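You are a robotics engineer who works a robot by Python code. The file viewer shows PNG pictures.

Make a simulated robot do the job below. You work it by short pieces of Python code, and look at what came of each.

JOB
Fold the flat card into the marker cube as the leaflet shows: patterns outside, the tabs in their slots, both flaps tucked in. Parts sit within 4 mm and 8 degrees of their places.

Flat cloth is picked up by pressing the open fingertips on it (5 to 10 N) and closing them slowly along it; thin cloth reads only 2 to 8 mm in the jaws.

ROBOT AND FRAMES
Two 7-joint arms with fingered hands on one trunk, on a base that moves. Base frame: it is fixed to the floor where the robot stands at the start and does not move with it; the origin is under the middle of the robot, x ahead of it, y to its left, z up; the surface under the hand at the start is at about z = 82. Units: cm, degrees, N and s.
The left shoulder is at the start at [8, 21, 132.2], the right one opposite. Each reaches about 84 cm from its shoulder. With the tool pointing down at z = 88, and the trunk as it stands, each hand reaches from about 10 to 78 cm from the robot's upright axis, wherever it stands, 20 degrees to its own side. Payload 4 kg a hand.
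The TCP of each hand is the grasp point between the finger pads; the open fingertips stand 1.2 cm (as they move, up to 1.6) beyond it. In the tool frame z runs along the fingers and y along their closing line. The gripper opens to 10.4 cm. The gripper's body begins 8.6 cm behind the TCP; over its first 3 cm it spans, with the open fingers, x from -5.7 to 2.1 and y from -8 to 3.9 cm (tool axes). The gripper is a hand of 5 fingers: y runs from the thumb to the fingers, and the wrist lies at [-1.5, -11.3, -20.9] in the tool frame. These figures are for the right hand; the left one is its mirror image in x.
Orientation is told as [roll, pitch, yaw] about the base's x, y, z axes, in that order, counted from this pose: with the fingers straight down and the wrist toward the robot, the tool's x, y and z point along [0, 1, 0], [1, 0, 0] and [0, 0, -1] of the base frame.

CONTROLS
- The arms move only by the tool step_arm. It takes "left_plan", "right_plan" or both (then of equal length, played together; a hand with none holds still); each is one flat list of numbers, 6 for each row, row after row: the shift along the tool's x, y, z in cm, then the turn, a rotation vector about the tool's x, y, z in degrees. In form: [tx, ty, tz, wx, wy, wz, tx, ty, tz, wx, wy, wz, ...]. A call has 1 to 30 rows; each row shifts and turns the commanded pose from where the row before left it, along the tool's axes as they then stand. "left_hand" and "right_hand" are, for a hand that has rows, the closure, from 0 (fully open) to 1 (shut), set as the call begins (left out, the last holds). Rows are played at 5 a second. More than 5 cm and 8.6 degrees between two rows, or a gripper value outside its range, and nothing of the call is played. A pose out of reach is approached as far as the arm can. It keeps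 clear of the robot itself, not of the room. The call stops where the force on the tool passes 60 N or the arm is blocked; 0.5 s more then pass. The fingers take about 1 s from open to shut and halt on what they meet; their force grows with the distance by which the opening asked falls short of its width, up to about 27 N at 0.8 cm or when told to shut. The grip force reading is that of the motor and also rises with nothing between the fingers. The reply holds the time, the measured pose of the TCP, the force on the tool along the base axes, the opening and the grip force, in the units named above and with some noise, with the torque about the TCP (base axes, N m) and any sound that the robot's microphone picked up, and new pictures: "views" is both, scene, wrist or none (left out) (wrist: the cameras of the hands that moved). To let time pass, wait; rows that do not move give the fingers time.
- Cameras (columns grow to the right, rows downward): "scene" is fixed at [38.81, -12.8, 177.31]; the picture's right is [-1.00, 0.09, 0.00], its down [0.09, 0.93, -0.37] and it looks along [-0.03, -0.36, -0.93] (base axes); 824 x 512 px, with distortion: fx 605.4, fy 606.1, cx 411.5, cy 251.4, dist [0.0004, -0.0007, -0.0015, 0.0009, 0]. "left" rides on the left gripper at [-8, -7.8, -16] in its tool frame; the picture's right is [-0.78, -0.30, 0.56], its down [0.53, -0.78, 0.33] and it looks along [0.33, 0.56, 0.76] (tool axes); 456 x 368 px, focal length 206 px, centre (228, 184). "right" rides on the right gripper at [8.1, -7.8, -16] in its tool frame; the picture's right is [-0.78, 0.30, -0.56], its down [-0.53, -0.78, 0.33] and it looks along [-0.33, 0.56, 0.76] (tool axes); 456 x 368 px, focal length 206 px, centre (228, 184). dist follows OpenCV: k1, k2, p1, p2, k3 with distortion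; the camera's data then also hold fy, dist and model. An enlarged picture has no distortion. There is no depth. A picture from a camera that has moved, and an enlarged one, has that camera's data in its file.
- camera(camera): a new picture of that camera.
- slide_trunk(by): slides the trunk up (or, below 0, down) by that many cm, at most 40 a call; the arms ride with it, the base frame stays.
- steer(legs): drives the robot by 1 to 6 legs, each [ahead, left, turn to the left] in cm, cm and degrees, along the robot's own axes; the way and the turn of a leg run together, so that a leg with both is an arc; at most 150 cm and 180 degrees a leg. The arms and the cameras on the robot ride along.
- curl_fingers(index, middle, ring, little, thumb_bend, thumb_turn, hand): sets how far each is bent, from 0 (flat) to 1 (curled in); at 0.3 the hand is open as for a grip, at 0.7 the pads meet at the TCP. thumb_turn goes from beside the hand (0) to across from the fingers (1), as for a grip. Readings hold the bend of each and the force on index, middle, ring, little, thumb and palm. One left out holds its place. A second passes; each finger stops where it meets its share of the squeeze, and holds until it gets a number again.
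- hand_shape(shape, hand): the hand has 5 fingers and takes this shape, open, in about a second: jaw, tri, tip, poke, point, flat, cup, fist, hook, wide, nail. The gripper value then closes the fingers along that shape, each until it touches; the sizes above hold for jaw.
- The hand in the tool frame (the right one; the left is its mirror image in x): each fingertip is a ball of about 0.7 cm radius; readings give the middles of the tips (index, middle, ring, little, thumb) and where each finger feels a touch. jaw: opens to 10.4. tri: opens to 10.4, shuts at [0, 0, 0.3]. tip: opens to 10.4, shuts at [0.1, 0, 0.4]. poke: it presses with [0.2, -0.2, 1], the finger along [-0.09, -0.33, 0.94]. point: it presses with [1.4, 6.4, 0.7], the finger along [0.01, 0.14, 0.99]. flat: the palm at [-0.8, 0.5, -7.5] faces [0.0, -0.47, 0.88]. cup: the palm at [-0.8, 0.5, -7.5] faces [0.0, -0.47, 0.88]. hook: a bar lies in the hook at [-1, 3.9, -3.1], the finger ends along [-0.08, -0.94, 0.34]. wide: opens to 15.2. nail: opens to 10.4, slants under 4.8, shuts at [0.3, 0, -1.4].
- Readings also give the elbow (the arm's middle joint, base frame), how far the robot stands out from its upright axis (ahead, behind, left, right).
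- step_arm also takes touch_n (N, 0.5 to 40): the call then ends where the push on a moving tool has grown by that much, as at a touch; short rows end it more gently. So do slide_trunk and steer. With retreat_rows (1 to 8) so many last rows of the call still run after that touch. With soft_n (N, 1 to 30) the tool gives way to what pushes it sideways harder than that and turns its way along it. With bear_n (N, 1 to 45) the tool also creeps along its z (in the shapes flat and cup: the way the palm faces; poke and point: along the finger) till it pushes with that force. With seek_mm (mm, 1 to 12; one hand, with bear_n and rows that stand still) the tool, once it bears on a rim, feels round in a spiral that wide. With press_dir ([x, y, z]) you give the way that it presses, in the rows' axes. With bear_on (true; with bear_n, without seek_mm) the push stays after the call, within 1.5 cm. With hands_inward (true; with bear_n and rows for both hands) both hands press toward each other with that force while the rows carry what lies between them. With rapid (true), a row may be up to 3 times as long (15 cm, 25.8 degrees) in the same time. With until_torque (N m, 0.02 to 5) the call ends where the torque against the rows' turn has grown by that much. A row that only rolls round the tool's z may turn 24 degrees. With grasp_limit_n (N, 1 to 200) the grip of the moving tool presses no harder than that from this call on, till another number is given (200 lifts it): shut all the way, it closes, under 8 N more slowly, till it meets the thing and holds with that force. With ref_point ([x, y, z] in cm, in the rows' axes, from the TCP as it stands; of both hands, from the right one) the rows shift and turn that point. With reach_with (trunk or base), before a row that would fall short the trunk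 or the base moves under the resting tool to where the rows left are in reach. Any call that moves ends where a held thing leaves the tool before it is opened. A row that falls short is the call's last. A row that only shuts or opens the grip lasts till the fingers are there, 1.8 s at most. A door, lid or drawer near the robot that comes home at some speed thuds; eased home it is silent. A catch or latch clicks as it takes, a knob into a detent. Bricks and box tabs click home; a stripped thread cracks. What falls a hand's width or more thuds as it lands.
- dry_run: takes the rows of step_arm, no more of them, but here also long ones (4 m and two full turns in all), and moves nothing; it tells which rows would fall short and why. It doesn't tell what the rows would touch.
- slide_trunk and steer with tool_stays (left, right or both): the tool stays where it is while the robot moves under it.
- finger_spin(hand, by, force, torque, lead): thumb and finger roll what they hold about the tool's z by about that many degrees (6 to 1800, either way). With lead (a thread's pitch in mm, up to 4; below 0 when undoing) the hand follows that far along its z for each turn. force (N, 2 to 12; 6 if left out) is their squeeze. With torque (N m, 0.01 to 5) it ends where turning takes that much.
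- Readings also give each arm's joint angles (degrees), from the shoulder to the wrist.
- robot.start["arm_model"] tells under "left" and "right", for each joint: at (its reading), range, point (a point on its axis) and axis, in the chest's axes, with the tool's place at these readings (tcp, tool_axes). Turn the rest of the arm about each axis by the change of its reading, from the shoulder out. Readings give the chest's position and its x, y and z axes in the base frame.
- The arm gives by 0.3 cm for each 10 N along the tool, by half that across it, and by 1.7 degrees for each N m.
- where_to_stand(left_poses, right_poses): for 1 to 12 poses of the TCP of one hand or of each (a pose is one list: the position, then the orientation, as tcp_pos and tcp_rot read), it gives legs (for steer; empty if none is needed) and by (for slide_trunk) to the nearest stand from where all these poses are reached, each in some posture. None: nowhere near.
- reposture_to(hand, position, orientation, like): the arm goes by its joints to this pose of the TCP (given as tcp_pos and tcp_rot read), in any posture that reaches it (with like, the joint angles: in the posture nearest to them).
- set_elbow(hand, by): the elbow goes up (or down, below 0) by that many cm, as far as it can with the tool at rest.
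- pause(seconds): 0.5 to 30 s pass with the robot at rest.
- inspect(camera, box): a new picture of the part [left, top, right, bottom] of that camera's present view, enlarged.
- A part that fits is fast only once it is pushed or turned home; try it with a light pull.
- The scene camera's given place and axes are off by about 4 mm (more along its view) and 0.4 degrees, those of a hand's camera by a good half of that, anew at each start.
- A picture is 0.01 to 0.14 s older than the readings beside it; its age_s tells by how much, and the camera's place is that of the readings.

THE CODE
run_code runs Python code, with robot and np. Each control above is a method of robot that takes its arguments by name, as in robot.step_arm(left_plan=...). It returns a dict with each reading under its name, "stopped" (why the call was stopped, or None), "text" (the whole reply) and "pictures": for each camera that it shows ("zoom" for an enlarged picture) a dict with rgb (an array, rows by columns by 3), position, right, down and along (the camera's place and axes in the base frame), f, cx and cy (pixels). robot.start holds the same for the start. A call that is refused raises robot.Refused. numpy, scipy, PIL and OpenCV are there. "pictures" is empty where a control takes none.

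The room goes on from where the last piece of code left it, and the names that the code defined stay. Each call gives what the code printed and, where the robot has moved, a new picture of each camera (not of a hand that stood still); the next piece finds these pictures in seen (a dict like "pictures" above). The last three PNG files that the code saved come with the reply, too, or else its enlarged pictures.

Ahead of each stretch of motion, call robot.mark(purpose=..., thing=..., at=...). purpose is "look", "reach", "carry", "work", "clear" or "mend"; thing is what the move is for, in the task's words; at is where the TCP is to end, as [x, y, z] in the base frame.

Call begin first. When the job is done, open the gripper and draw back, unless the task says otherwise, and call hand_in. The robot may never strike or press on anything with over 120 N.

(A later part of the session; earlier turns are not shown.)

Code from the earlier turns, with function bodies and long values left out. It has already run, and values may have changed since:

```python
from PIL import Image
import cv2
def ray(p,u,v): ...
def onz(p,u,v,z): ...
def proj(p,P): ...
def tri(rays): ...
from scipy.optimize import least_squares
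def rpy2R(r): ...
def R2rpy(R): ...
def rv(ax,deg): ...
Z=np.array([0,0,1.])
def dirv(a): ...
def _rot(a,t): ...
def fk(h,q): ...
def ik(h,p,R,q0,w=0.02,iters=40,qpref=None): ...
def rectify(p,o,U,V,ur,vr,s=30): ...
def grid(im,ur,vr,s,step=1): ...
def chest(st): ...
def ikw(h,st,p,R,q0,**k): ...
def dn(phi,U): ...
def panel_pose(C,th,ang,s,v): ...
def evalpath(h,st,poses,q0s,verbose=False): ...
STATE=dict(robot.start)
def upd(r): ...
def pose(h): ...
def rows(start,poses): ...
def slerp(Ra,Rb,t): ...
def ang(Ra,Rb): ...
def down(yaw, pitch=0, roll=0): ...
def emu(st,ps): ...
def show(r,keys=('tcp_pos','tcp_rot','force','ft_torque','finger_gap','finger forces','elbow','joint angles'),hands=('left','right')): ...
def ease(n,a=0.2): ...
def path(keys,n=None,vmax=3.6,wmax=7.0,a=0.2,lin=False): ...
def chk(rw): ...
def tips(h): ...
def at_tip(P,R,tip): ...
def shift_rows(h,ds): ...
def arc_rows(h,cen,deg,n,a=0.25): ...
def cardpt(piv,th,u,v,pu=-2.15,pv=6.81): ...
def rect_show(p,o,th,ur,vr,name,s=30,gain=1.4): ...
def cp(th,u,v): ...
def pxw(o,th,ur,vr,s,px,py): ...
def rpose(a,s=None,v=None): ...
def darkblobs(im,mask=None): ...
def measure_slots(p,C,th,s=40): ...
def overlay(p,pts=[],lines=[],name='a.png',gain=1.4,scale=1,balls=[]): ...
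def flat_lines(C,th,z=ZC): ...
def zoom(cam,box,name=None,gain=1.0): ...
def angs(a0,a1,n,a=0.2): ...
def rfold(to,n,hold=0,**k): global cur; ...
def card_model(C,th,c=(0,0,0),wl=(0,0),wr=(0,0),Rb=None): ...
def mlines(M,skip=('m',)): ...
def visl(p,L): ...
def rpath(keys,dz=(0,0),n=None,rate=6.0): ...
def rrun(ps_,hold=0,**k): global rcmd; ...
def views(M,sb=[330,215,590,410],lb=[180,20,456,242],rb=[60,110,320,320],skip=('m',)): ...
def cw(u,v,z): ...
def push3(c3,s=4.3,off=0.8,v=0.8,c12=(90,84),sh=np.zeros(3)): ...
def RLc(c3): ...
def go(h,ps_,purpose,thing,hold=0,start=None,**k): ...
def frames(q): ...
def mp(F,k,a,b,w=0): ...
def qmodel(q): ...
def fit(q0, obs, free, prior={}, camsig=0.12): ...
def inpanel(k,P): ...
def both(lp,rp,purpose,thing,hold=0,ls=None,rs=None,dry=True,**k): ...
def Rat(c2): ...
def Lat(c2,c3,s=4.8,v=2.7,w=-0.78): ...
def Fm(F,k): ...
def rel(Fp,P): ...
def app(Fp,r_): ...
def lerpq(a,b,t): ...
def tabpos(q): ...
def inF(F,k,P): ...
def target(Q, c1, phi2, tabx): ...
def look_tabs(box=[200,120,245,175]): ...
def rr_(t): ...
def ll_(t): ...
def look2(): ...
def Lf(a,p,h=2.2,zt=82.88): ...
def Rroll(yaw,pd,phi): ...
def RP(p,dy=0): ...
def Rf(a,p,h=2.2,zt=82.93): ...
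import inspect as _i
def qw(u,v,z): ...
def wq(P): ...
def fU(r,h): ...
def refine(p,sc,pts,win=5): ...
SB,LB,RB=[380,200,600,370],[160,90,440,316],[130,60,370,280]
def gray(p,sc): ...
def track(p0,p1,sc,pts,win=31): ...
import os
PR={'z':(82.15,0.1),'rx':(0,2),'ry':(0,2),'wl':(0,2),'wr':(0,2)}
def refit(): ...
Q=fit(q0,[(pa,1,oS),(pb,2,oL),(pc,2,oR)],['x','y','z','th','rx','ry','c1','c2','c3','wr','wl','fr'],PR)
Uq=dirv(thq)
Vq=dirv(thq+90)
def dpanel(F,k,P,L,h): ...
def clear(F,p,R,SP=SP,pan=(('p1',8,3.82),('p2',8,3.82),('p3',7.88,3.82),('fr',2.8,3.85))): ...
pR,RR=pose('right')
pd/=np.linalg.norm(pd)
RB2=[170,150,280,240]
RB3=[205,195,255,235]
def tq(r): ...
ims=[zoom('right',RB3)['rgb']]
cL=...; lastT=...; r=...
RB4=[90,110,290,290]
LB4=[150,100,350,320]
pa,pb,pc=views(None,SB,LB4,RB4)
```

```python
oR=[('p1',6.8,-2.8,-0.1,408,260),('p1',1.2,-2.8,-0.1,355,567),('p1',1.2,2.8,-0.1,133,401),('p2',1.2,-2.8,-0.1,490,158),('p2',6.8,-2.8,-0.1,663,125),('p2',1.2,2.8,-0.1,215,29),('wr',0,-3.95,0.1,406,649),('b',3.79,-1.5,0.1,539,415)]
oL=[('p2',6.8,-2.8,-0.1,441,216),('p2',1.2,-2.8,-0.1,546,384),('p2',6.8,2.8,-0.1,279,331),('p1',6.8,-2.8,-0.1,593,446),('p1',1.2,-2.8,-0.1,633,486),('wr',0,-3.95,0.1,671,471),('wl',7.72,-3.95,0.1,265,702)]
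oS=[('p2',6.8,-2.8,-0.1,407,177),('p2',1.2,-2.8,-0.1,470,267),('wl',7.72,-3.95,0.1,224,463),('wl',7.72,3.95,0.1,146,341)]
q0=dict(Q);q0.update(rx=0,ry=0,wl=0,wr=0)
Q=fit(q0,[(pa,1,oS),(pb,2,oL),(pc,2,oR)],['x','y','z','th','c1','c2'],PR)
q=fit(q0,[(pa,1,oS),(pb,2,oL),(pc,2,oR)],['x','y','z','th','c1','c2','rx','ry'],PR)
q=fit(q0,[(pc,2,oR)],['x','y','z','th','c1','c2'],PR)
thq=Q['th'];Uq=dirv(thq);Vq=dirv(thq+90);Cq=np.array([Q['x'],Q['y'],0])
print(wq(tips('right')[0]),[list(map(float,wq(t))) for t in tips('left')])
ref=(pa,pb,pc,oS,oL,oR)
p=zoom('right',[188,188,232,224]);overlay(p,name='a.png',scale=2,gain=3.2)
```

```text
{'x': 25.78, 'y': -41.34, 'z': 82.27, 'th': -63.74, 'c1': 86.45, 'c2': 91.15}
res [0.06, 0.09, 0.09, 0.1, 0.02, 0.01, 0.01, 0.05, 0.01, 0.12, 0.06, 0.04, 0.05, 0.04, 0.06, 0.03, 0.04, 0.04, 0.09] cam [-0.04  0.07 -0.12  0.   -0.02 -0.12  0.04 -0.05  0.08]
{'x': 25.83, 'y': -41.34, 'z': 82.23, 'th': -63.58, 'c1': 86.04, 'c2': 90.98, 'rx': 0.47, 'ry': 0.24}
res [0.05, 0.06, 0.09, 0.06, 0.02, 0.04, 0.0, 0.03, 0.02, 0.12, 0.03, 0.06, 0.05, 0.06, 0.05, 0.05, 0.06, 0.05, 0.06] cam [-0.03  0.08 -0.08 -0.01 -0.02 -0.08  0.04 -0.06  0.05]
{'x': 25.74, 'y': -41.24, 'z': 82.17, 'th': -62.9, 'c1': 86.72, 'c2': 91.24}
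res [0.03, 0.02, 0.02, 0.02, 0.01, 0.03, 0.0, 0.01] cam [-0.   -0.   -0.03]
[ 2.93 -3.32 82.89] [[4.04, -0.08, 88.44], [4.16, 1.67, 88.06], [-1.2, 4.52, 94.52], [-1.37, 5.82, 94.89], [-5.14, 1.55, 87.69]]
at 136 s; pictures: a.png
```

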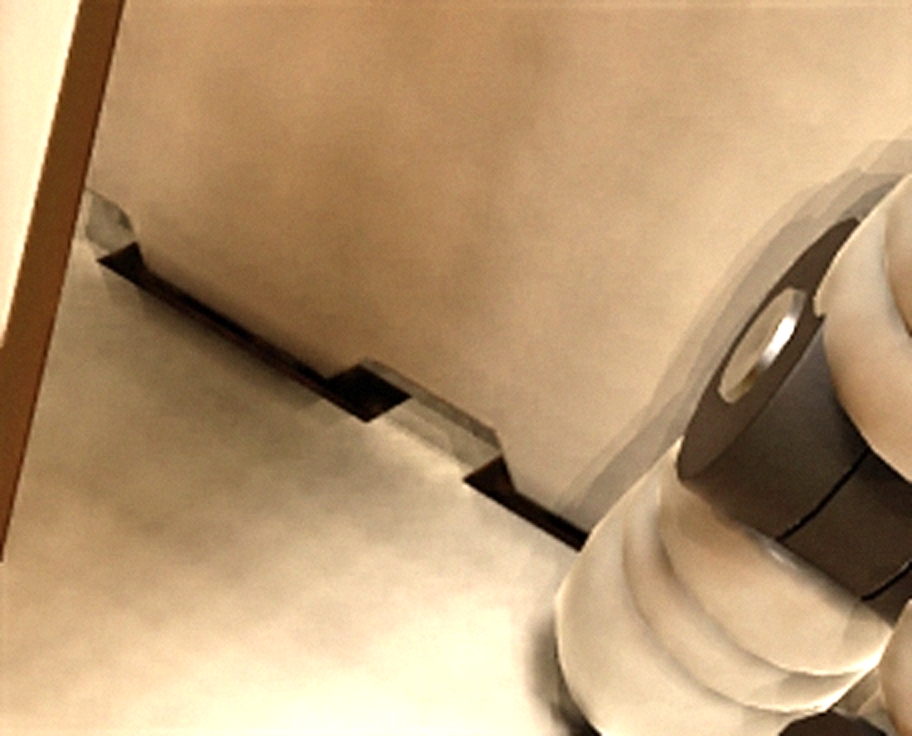

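```python
oT=[('b',3.79,-0.9,0.1,365,420),('b',3.79,0.9,0.1,98,262),('b',3.79,-1.5,0.1,465,482),('p3',7.88,-0.8,0.1,360,361),('p3',7.88,-1.6,0.1,497,435),('p3',8.12,-0.55,0.1,328,378),('p3',8.12,0.55,0.1,143,263),('p3',7.88,0.8,0.1,125,213)]
def tabfit(p,oT,q=None):
    q=q or Q;F=frames(q)
    def f(x):
        out=[]
        for k,a,b,w,u,v in oT:
            if k=='b': P=mp(F,'b',a,b,w)
            else: P=mp(F,'b',x[2]-w,b,x[3]+8.12-a)
            out+=list(proj(p,P)+x[:2]-np.array([u,v])/2)
        return np.array(out)
    s=least_squares(f,[0,0,4,0]);print('tab mid-plane U %.2f  tip height over base mid-plane %.2f'%(s.x[2],s.x[3]),np.round(s.fun,1));return s.x
tabfit(p,oT);pT=p
```

```text
tab mid-plane U 3.85  tip height over base mid-plane 0.22 [ 1.8  1.9 -0.  -1.1 -1.3 -0.6  3.5 -1.7 -1.8 -0.8 -5.7 -2.3  3.8  5.1
 -0.4 -0.5]
at 136 s; pictures: none, as the robot has not moved
```

```python
def refit2(show_=True):
    a,b,c=views(None,SB,LB4,RB4)
    q=fit(Q,[(a,1,track(ref[0],a,1,ref[3],15)),(b,2,track(ref[1],b,2,ref[4])),(c,2,track(ref[2],c,2,ref[5]))],['x','y','z','th','c1','c2'],PR)
    fit(Q,[(c,2,track(ref[2],c,2,ref[5]))],['x','y','z','th','c1','c2'],PR)
    p=zoom('right',[188,188,232,224]);overlay(p,name='a.png',scale=2,gain=3.2)
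    return q,p
lp=[(cL[0]+Uq*0.38*k/2,cL[1]) for k in(1,2)]
robot.mark(purpose='mend',thing='tube (square it)',at=[float(x) for x in lp[-1][0]])
r=robot.step_arm(left_plan=rows(cL,lp)+[0]*6,grasp_limit_n=10);upd(r);cL=lp[-1]
print(r['t'],r['stopped'],tq(r),fU(r,'left'),fU(r,'right'),r['left_finger forces'],r['right_finger forces'])
Q,p=refit2()
```

```text
137.5 None [0.01 0.29 0.13] [-1.92  0.17  4.8 ] [-2.06 -0.32 13.8 ] [6.3, 4.0, 0.0, 0.0, 11.4, 0.1] [16.0, 0.1, 0.0, 0.1, 0.1, 0.1]
{'x': 25.78, 'y': -41.36, 'z': 82.23, 'th': -63.9, 'c1': 88.6, 'c2': 89.22}
res [0.07, 0.08, 0.1, 0.1, 0.02, 0.03, 0.02, 0.05, 0.0, 0.13, 0.05, 0.04, 0.05, 0.03, 0.05, 0.01, 0.05, 0.03, 0.11] cam [-0.05  0.09 -0.12  0.01 -0.05 -0.08  0.04 -0.03  0.08]
{'x': 25.75, 'y': -41.28, 'z': 82.15, 'th': -63.09, 'c1': 88.89, 'c2': 89.12}
res [0.03, 0.02, 0.02, 0.02, 0.03, 0.03, 0.0, 0.03] cam [ 0. -0. -0.]
at 138 s; pictures: scene, left, b.png, c.png, a.png
```

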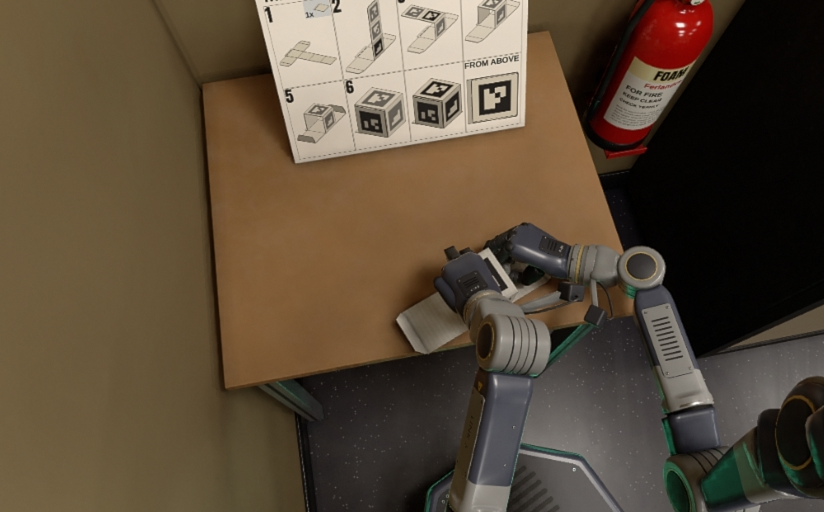

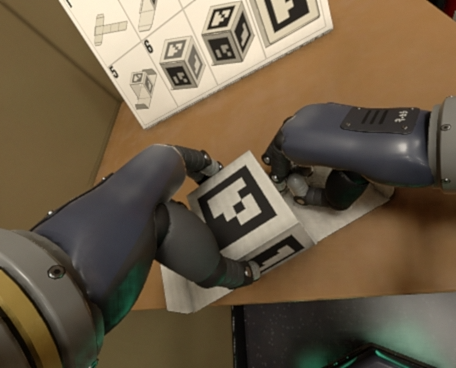

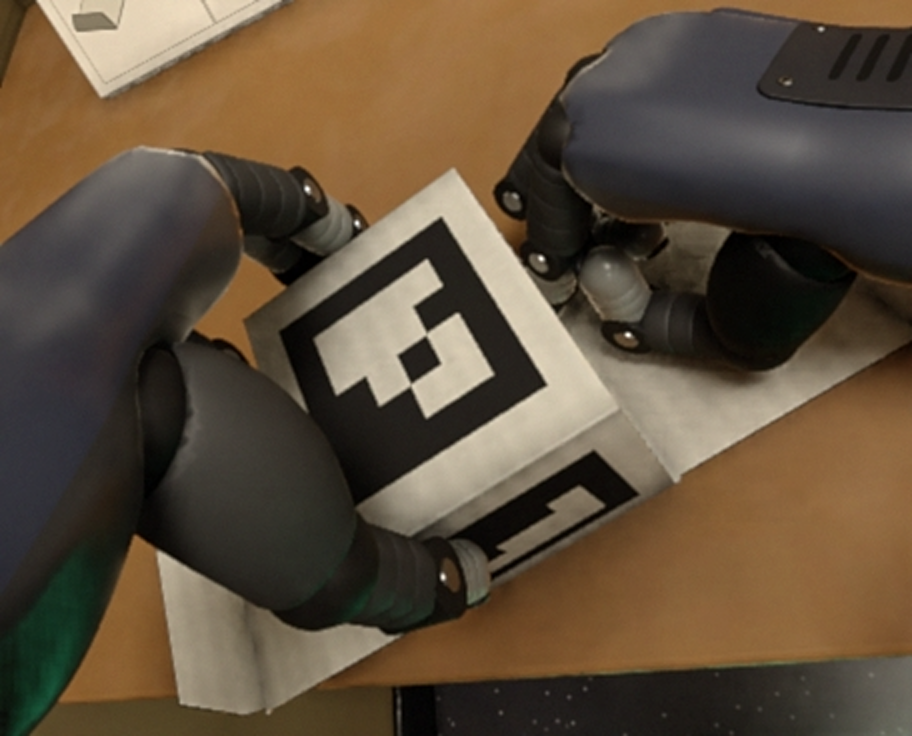

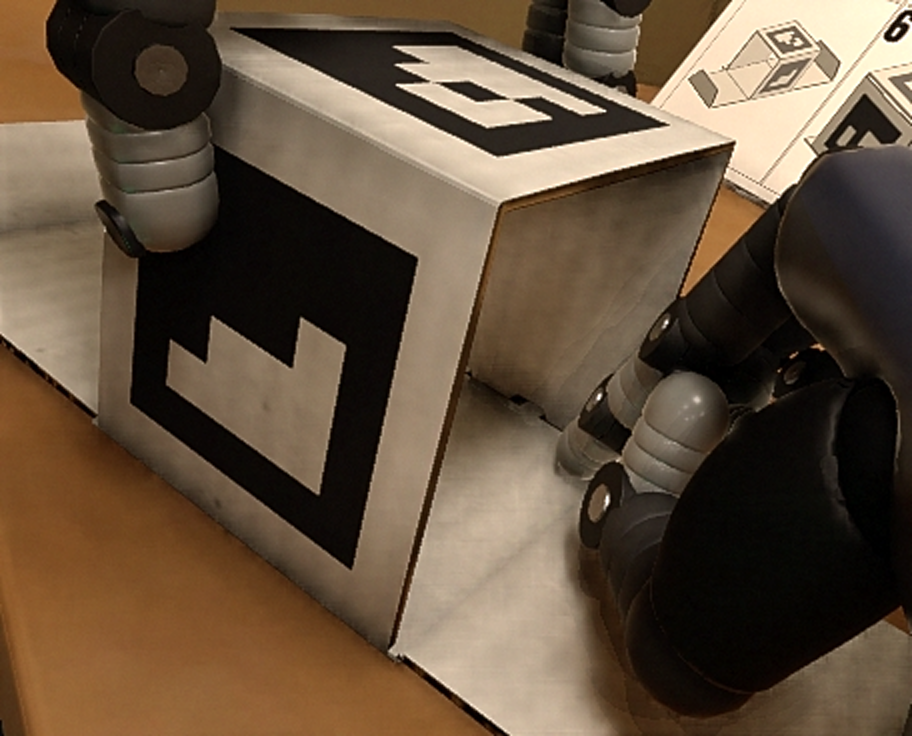

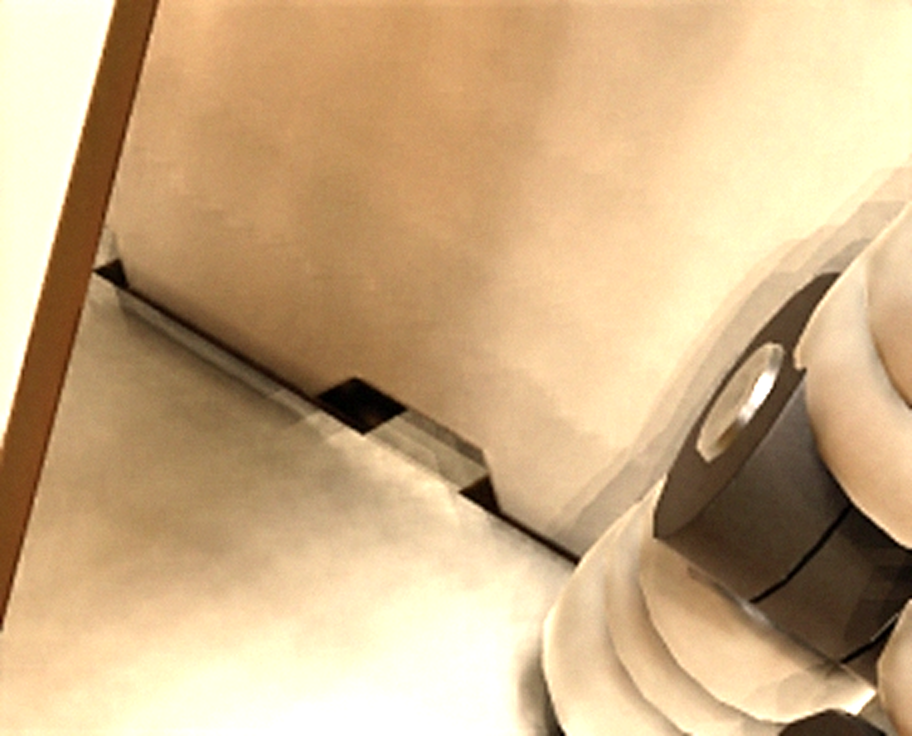

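```python
pR,RR=pose('right');piv=tips('right')[0]-0.7*Z
rp=[(piv+rv(Vq,2.5*k/2)@(pR-piv)+Uq*0.04*k/2,rv(Vq,2.5*k/2)@RR) for k in(1,2)]
pd=RR.T@(-Z+0.15*Uq);pd/=np.linalg.norm(pd)
robot.mark(purpose='mend',thing='tabs (guide them over the slots)',at=[float(x) for x in rp[-1][0]])
r=robot.step_arm(right_plan=rows((pR,RR),rp)+[0]*6,bear_n=11,bear_on=True,press_dir=[float(x) for x in pd]);upd(r)
print(r['t'],r['stopped'],tq(r),fU(r,'left'),fU(r,'right'),r['left_finger forces'],r['right_finger forces'],r.get('right_touch'))
Q,p=refit2()
os.remove('b.png')
```

```text
138.6 None [0.01 0.27 0.15] [-1.57 -0.01  5.6 ] [-0.63  0.09 10.8 ] [6.2, 3.8, 0.0, 0.1, 11.4, 0.1] [13.2, 0.0, 0.0, 0.1, 0.1, 0.1] [[-0.23, 0.38, 0.76], None, None, None, None]
{'x': 25.86, 'y': -41.36, 'z': 82.3, 'th': -64.03, 'c1': 88.72, 'c2': 89.43}
res [0.07, 0.09, 0.09, 0.1, 0.01, 0.02, 0.01, 0.06, 0.02, 0.11, 0.03, 0.03, 0.02, 0.02, 0.04, 0.03, 0.05, 0.02, 0.09] cam [ 0.02  0.07 -0.12  0.08 -0.03 -0.04 -0.1  -0.03 -0.03]
{'x': 25.99, 'y': -41.31, 'z': 82.21, 'th': -63.57, 'c1': 89.04, 'c2': 89.21}
res [0.02, 0.01, 0.03, 0.02, 0.06, 0.05, 0.01, 0.04] cam [ 0.    0.   -0.09]
at 139 s; pictures: scene, c.png, a.png
```

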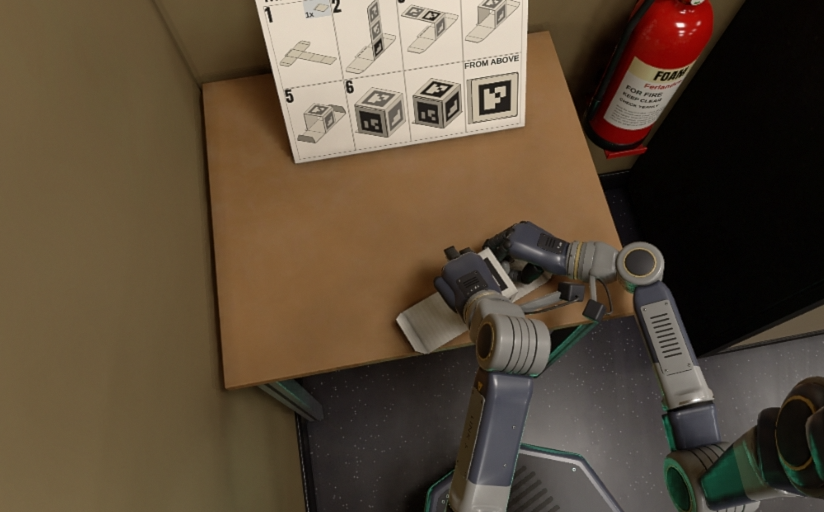

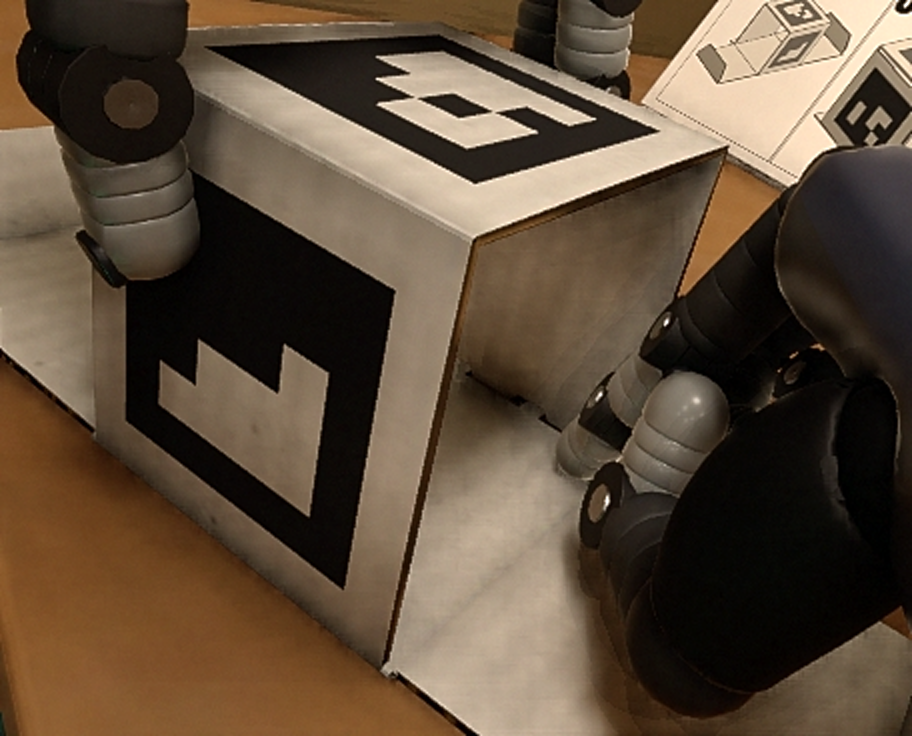

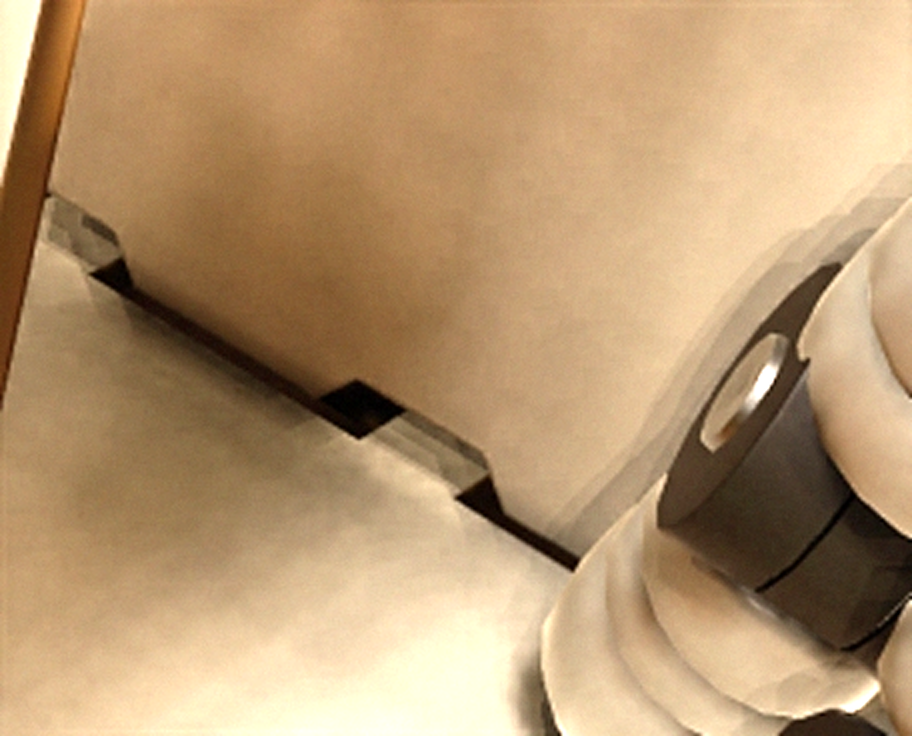

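```python
pR,RR=pose('right');piv=tips('right')[0]-0.7*Z
rp=[(piv+rv(Vq,3.0*k/2)@(pR-piv)+Uq*0.05*k/2,rv(Vq,3.0*k/2)@RR) for k in(1,2)]
robot.mark(purpose='mend',thing='tabs (guide them over the slots)',at=[float(x) for x in rp[-1][0]])
r=robot.step_arm(right_plan=rows((pR,RR),rp)+[0]*6,bear_n=10,bear_on=True,press_dir=[float(x) for x in pd]);upd(r)
print(r['t'],r['stopped'],tq(r),fU(r,'left'),fU(r,'right'),r['left_finger forces'],r['right_finger forces'],r.get('right_touch'))
p=zoom('right',[188,188,232,224]);overlay(p,name='d.png',scale=2,gain=3.2)
lp=[(cL[0]+Uq*0.1*k/2-Z*0.07*k/2,rv(Vq,1.2*k/2)@cL[1]) for k in(1,2)]
robot.mark(purpose='work',thing='tabs into their slots',at=[float(x) for x in lp[-1][0]])
r=robot.step_arm(left_plan=rows(cL,lp)+[0]*6);upd(r);cL=lp[-1]
print(r['t'],r['stopped'],tq(r),fU(r,'left'),fU(r,'right'),r['left_finger forces'],r['right_finger forces'],[l for l in r['text'].split('\n') if 'click' in l or 'sound' in l])
Q,p=refit2()
os.remove('b.png');Image.open('d.png').save('b.png');os.remove('d.png')
```

```text
139.7 None [0.   0.25 0.13] [-1.21 -0.41  5.2 ] [-0.5   2.14  9.4 ] [6.2, 3.9, 0.0, 0.0, 11.6, 0.0] [12.1, 0.0, 0.1, 0.1, 0.0, 0.0] [[-0.28, 0.28, 0.89], None, None, None, None]
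140.4 None [0.01 0.18 0.09] [-1.08  0.75  5.3 ] [-1.61  0.13 10.8 ] [6.1, 4.2, 0.1, 0.1, 11.2, 0.0] [14.0, 0.0, 0.0, 0.1, 0.0, 0.1] []
{'x': 25.84, 'y': -41.43, 'z': 82.26, 'th': -63.96, 'c1': 89.76, 'c2': 89.15}
res [0.07, 0.09, 0.1, 0.1, 0.02, 0.03, 0.01, 0.05, 0.01, 0.12, 0.03, 0.04, 0.03, 0.02, 0.03, 0.04, 0.07, 0.03, 0.11] cam [ 0.    0.03 -0.11 -0.01  0.02 -0.11  0.   -0.05  0.06]
{'x': 25.85, 'y': -41.35, 'z': 82.17, 'th': -63.28, 'c1': 89.97, 'c2': 89.26}
res [0.02, 0.01, 0.02, 0.01, 0.07, 0.05, 0.01, 0.05] cam [ 0.    0.   -0.03]
at 140 s; pictures: scene, c.png, a.png, b.png
```

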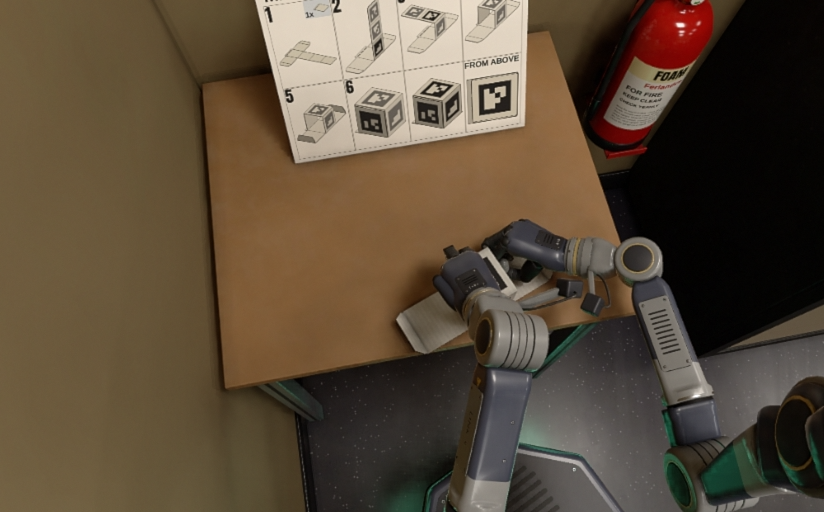

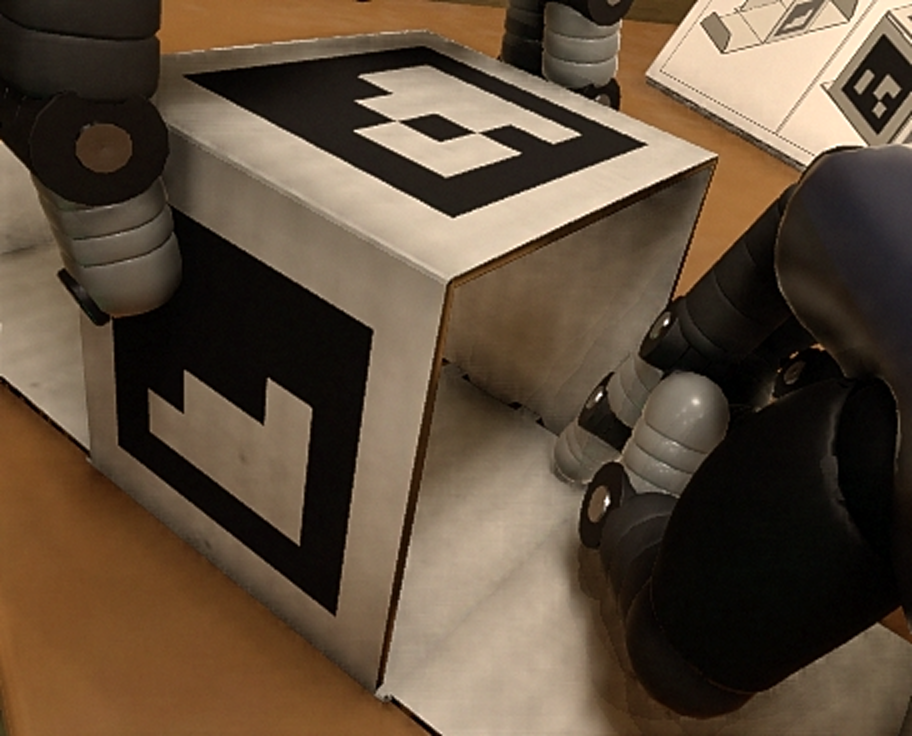

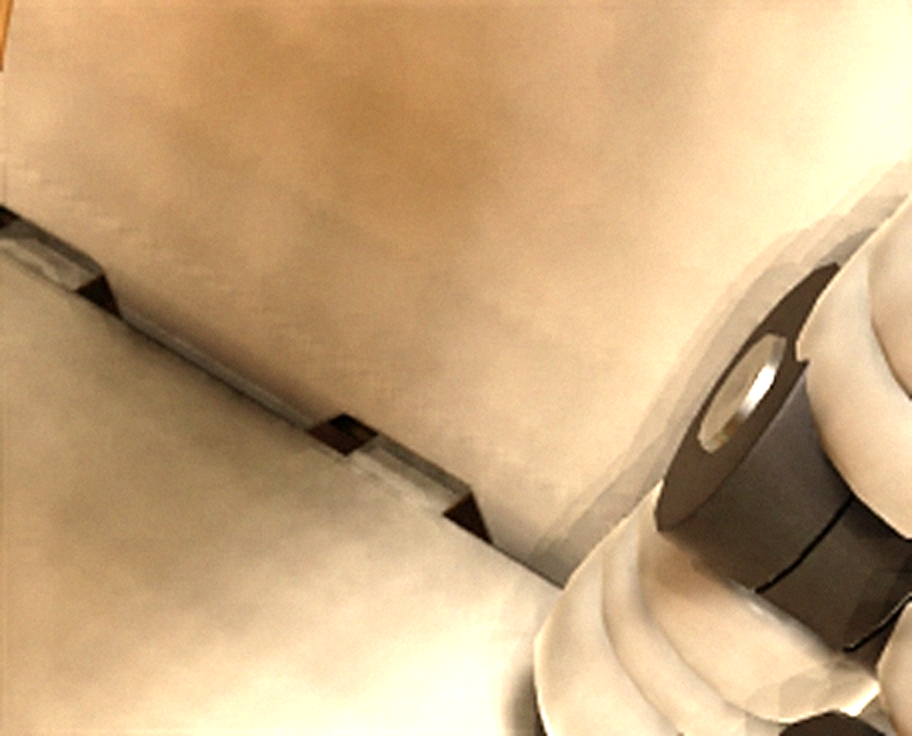

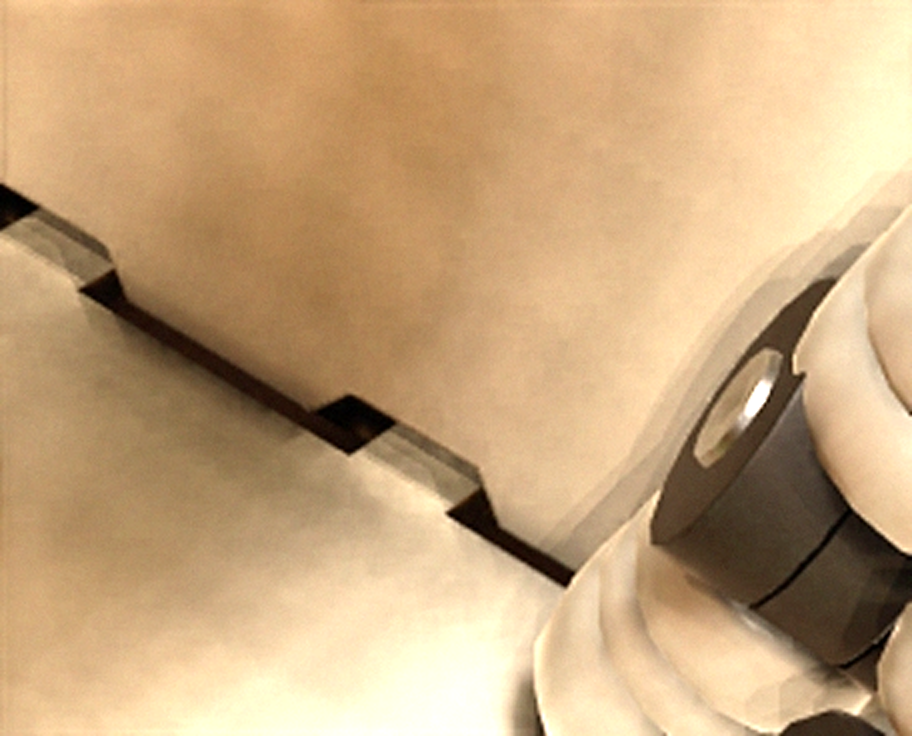

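```python
lp=[(cL[0]-Z*0.17*k/3,rv(Vq,2.4*k/3)@cL[1]) for k in(1,2,3)]
robot.mark(purpose='work',thing='tabs into their slots',at=[float(x) for x in lp[-1][0]])
r=robot.step_arm(left_plan=rows(cL,lp)+[0]*12);upd(r);cL=lp[-1]
print(r['t'],r['stopped'],tq(r),fU(r,'left'),fU(r,'right'),r['left_finger forces'],r['right_finger forces'],[l for l in r['text'].split('\n') if 'click' in l or 'sound' in l or 'heard' in l])
Q,p=refit2()
os.remove('b.png')
```

```text
141.9 None [-0.01 -0.03  0.07] [-0.43  1.09  4.63] [-1.05  0.5   9.8 ] [5.9, 4.4, 0.0, 0.1, 10.4, 0.1] [10.4, 0.1, 0.0, 0.0, 0.1, 0.1] ['heard: click, click, click']
{'x': 25.83, 'y': -41.41, 'z': 82.27, 'th': -64.11, 'c1': 90.86, 'c2': 89.53}
res [0.07, 0.09, 0.09, 0.11, 0.03, 0.02, 0.02, 0.05, 0.01, 0.12, 0.06, 0.04, 0.04, 0.02, 0.04, 0.02, 0.07, 0.04, 0.1] cam [-0.02  0.05 -0.12  0.02 -0.05 -0.1  -0.   -0.    0.06]
{'x': 25.85, 'y': -41.38, 'z': 82.17, 'th': -63.44, 'c1': 91.09, 'c2': 89.5}
res [0.02, 0.01, 0.02, 0.01, 0.06, 0.05, 0.01, 0.05] cam [-0.    0.   -0.03]
at 142 s; pictures: scene, c.png, a.png
```

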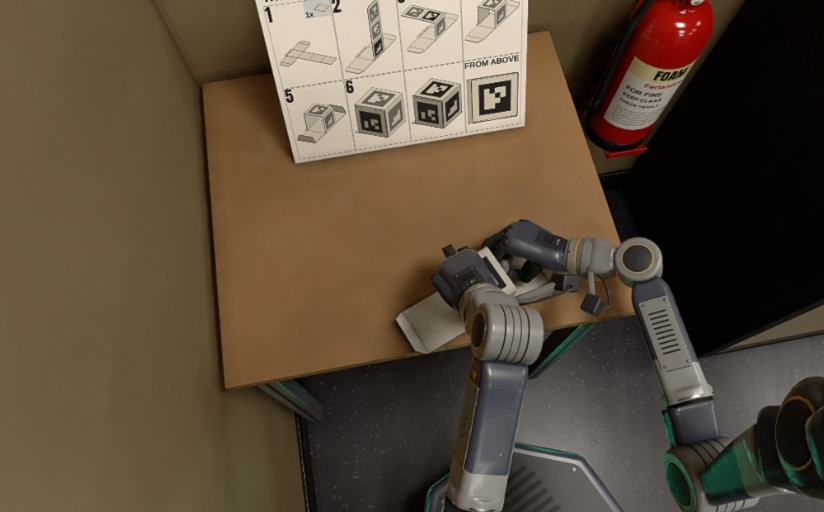

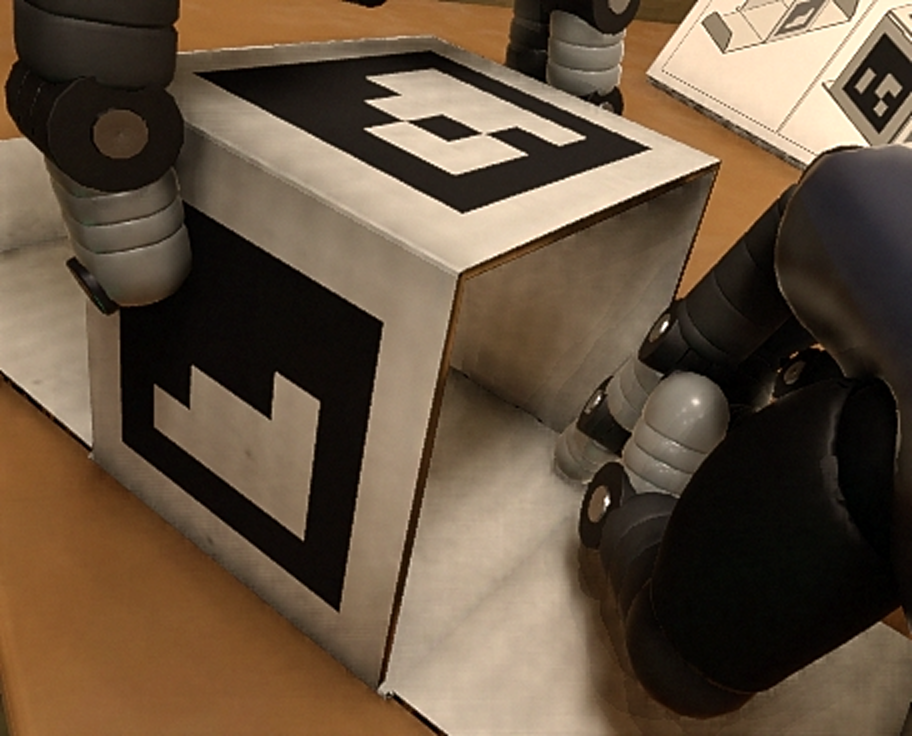

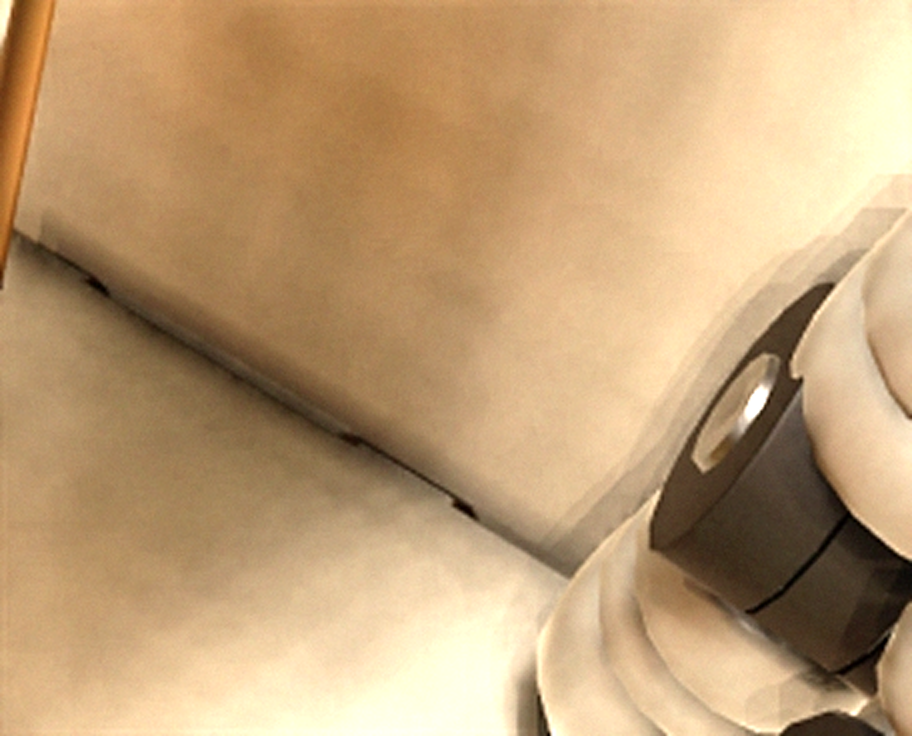

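```python
lp=[(cL[0],rv(Vq,-2.0*k/2)@cL[1]) for k in(1,2)]
robot.mark(purpose='work',thing='tabs (light pull to check)',at=[float(x) for x in lp[-1][0]])
r=robot.step_arm(left_plan=rows(cL,lp)+[0]*6);upd(r)
print(r['t'],r['stopped'],tq(r),fU(r,'left'),fU(r,'right'),r['right_finger forces'],[l for l in r['text'].split('\n') if 'heard' in l])
p=zoom('right',[188,188,232,224]);overlay(p,name='d.png',scale=2,gain=3.2)
lp2=[(cL[0]-Z*0.03*k/2,rv(Vq,-2.0+1.8*k/2)@cL[1]) for k in(1,2)]
r=robot.step_arm(left_plan=rows(lp[-1],lp2));upd(r);cL=lp2[-1]
print(r['t'],r['stopped'],tq(r),fU(r,'left'),fU(r,'right'),r['right_finger forces'],[l for l in r['text'].split('\n') if 'heard' in l])
Q,p=refit2()
os.remove('b.png');Image.open('d.png').save('b.png');os.remove('d.png')
```

```text
143.0 None [0.04 0.19 0.  ] [0.27 0.09 5.4 ] [-4.78 -0.88 10.6 ] [10.5, 0.1, 0.0, 0.0, 0.0, 0.0] []
143.9 None [0.03 0.03 0.02] [0.93 0.99 4.  ] [-5.54 -1.95  9.7 ] [15.0, 0.1, 0.0, 0.1, 0.1, 0.1] []
{'x': 25.76, 'y': -41.46, 'z': 82.3, 'th': -64.0, 'c1': 90.6, 'c2': 89.66}
res [0.05, 0.08, 0.07, 0.12, 0.02, 0.02, 0.01, 0.06, 0.01, 0.1, 0.05, 0.04, 0.03, 0.03, 0.02, 0.02, 0.09, 0.04, 0.09] cam [-0.08  0.02 -0.1   0.   -0.07 -0.19  0.08  0.05  0.07]
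{'x': 25.67, 'y': -41.52, 'z': 82.19, 'th': -63.97, 'c1': 90.25, 'c2': 90.2}
res [0.05, 0.02, 0.03, 0.03, 0.01, 0.06, 0.04, 0.09] cam [-0.   -0.   -0.06]
at 144 s; pictures: scene, c.png, a.png, b.png
```

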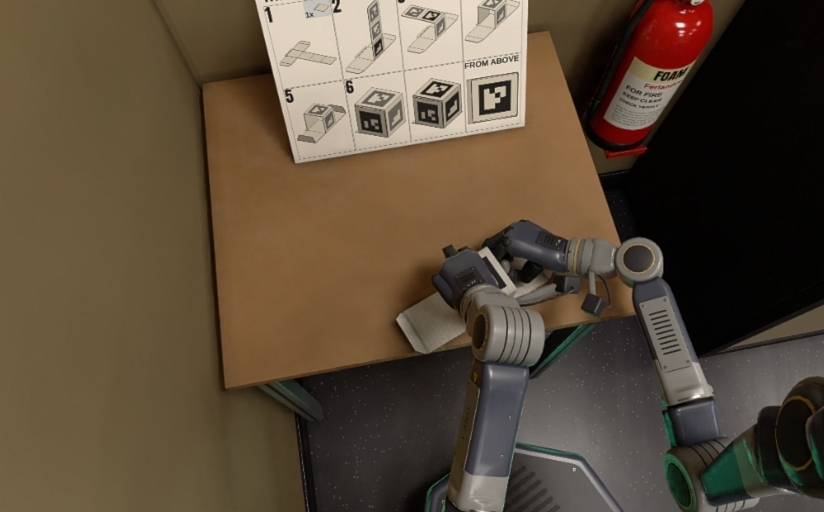

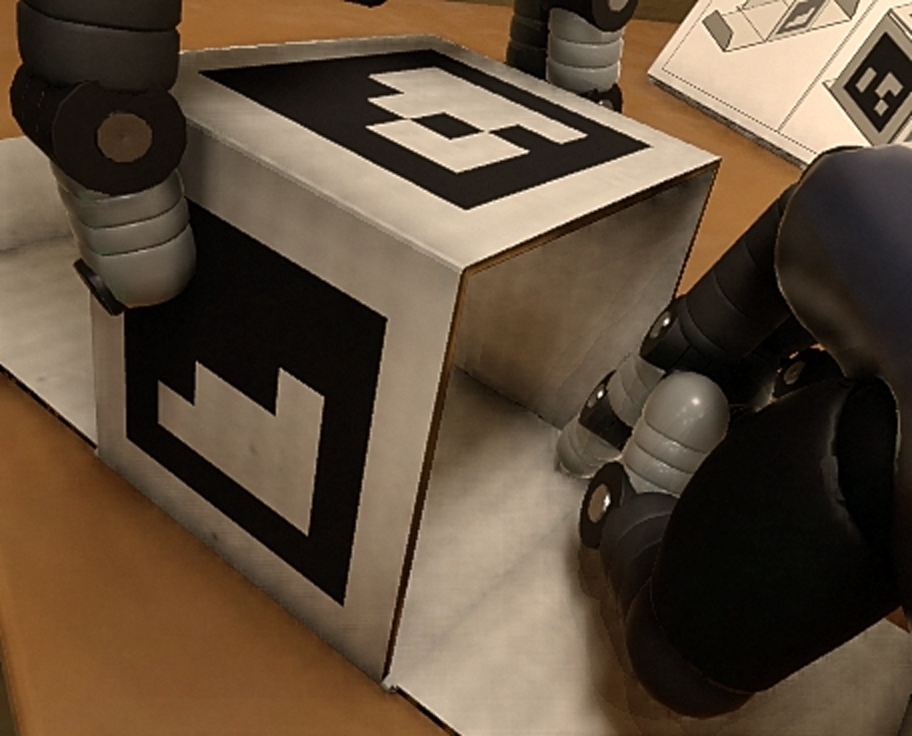

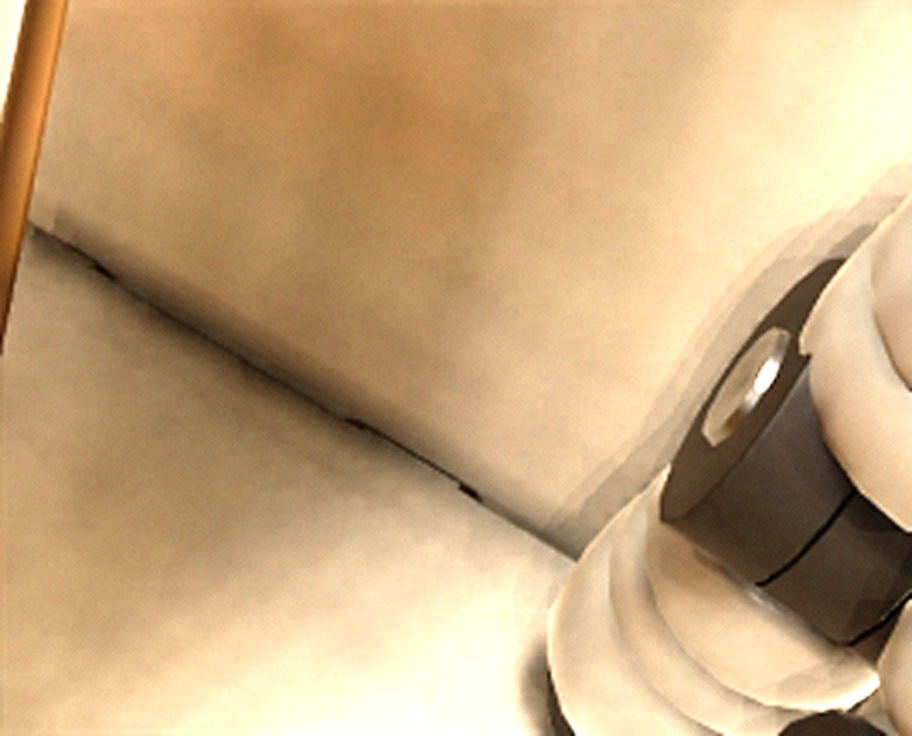

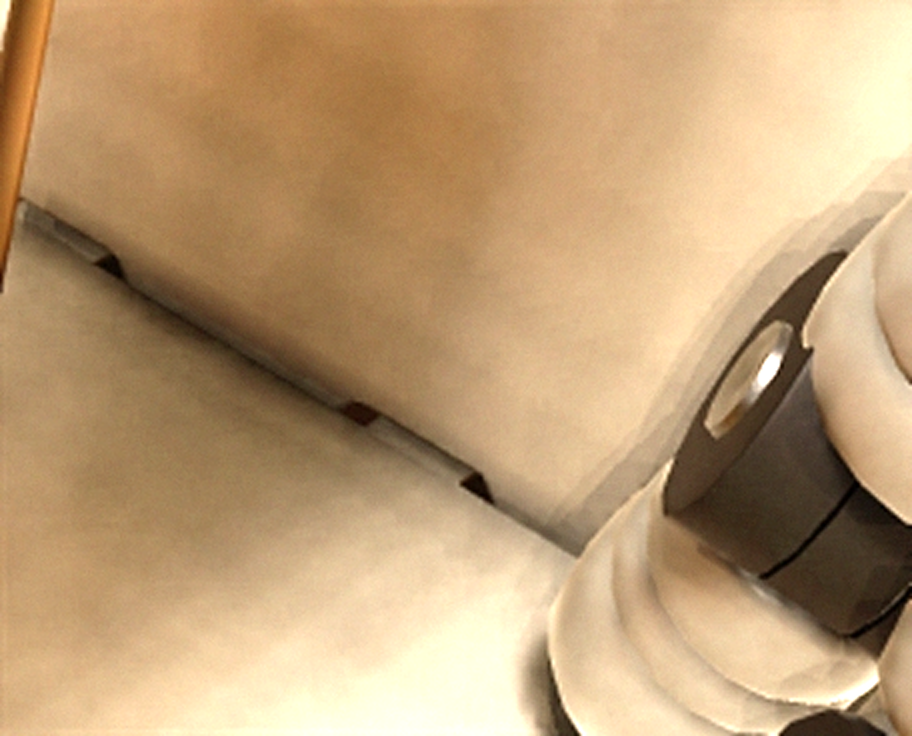

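```python
Q.update(z=82.15,rx=0,ry=0,c1=90.4,c2=89.6,c3=90.4,wr=0,wl=0,fr=55.8,fl=51);Q['x']=25.78;Q['y']=-41.45;Q['th']=-63.9
thq=Q['th'];Uq=dirv(thq);Vq=dirv(thq+90);Cq=np.array([Q['x'],Q['y'],0])
TIP=np.array([0.25,0.05,0.33]);rb_=0.66
def ball(side,w,f,s,u=0,gap=0):
    q=dict(Q);q['w'+side]=w;q['f'+side]=f;F=frames(q);return mp(F,'f'+side,s,u,-(0.1+rb_+gap)),F
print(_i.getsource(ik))
print([(j['range']) for j in robot.start['arm_model']['right']['joints']] if 'joints' in robot.start['arm_model']['right'] else robot.start['arm_model']['right'].keys())
q0=np.array(STATE['right_joint angles'])
for dy in(0,-20,-40):
  for p_ in(45,55,62,70):
    R=down(thq+90+dy,p_,0);o=[]
    for (w,f,s) in((0,56,2.4),(78,56,1.7),(68,108,1.2)):
        P,F=ball('r',w,f,s);p=P-R@TIP
        q,e,pts=ikw('right',STATE,p,R,q0);o.append((np.round(q).astype(int).tolist(),np.round(e,1).tolist(),np.round(pts[-2]).astype(int).tolist()))
    print(dy,p_,o)
```

```text
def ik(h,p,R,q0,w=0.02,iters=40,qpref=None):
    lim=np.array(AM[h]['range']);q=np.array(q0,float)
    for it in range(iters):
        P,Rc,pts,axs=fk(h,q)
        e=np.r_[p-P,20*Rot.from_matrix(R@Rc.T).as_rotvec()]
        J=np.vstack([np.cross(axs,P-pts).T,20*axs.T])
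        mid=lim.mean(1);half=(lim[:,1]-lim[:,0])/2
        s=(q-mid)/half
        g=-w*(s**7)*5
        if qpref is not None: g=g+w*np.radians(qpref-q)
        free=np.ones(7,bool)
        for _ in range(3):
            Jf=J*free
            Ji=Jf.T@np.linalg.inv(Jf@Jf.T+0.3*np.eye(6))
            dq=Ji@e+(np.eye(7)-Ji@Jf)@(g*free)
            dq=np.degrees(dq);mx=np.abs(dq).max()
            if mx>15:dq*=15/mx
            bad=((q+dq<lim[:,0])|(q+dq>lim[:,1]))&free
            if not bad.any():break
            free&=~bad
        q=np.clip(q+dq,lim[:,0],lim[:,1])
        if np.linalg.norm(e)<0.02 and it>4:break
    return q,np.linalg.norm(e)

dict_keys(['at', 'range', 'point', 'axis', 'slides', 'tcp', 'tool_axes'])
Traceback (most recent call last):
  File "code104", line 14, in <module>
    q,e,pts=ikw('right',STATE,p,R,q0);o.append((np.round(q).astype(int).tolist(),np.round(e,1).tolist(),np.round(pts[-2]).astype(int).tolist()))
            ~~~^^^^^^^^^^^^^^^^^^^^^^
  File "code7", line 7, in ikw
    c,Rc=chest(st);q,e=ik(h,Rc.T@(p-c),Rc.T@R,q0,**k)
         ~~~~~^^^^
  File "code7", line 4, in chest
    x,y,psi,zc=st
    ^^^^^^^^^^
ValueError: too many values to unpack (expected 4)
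at 144 s; pictures: none, as the robot has not moved
```

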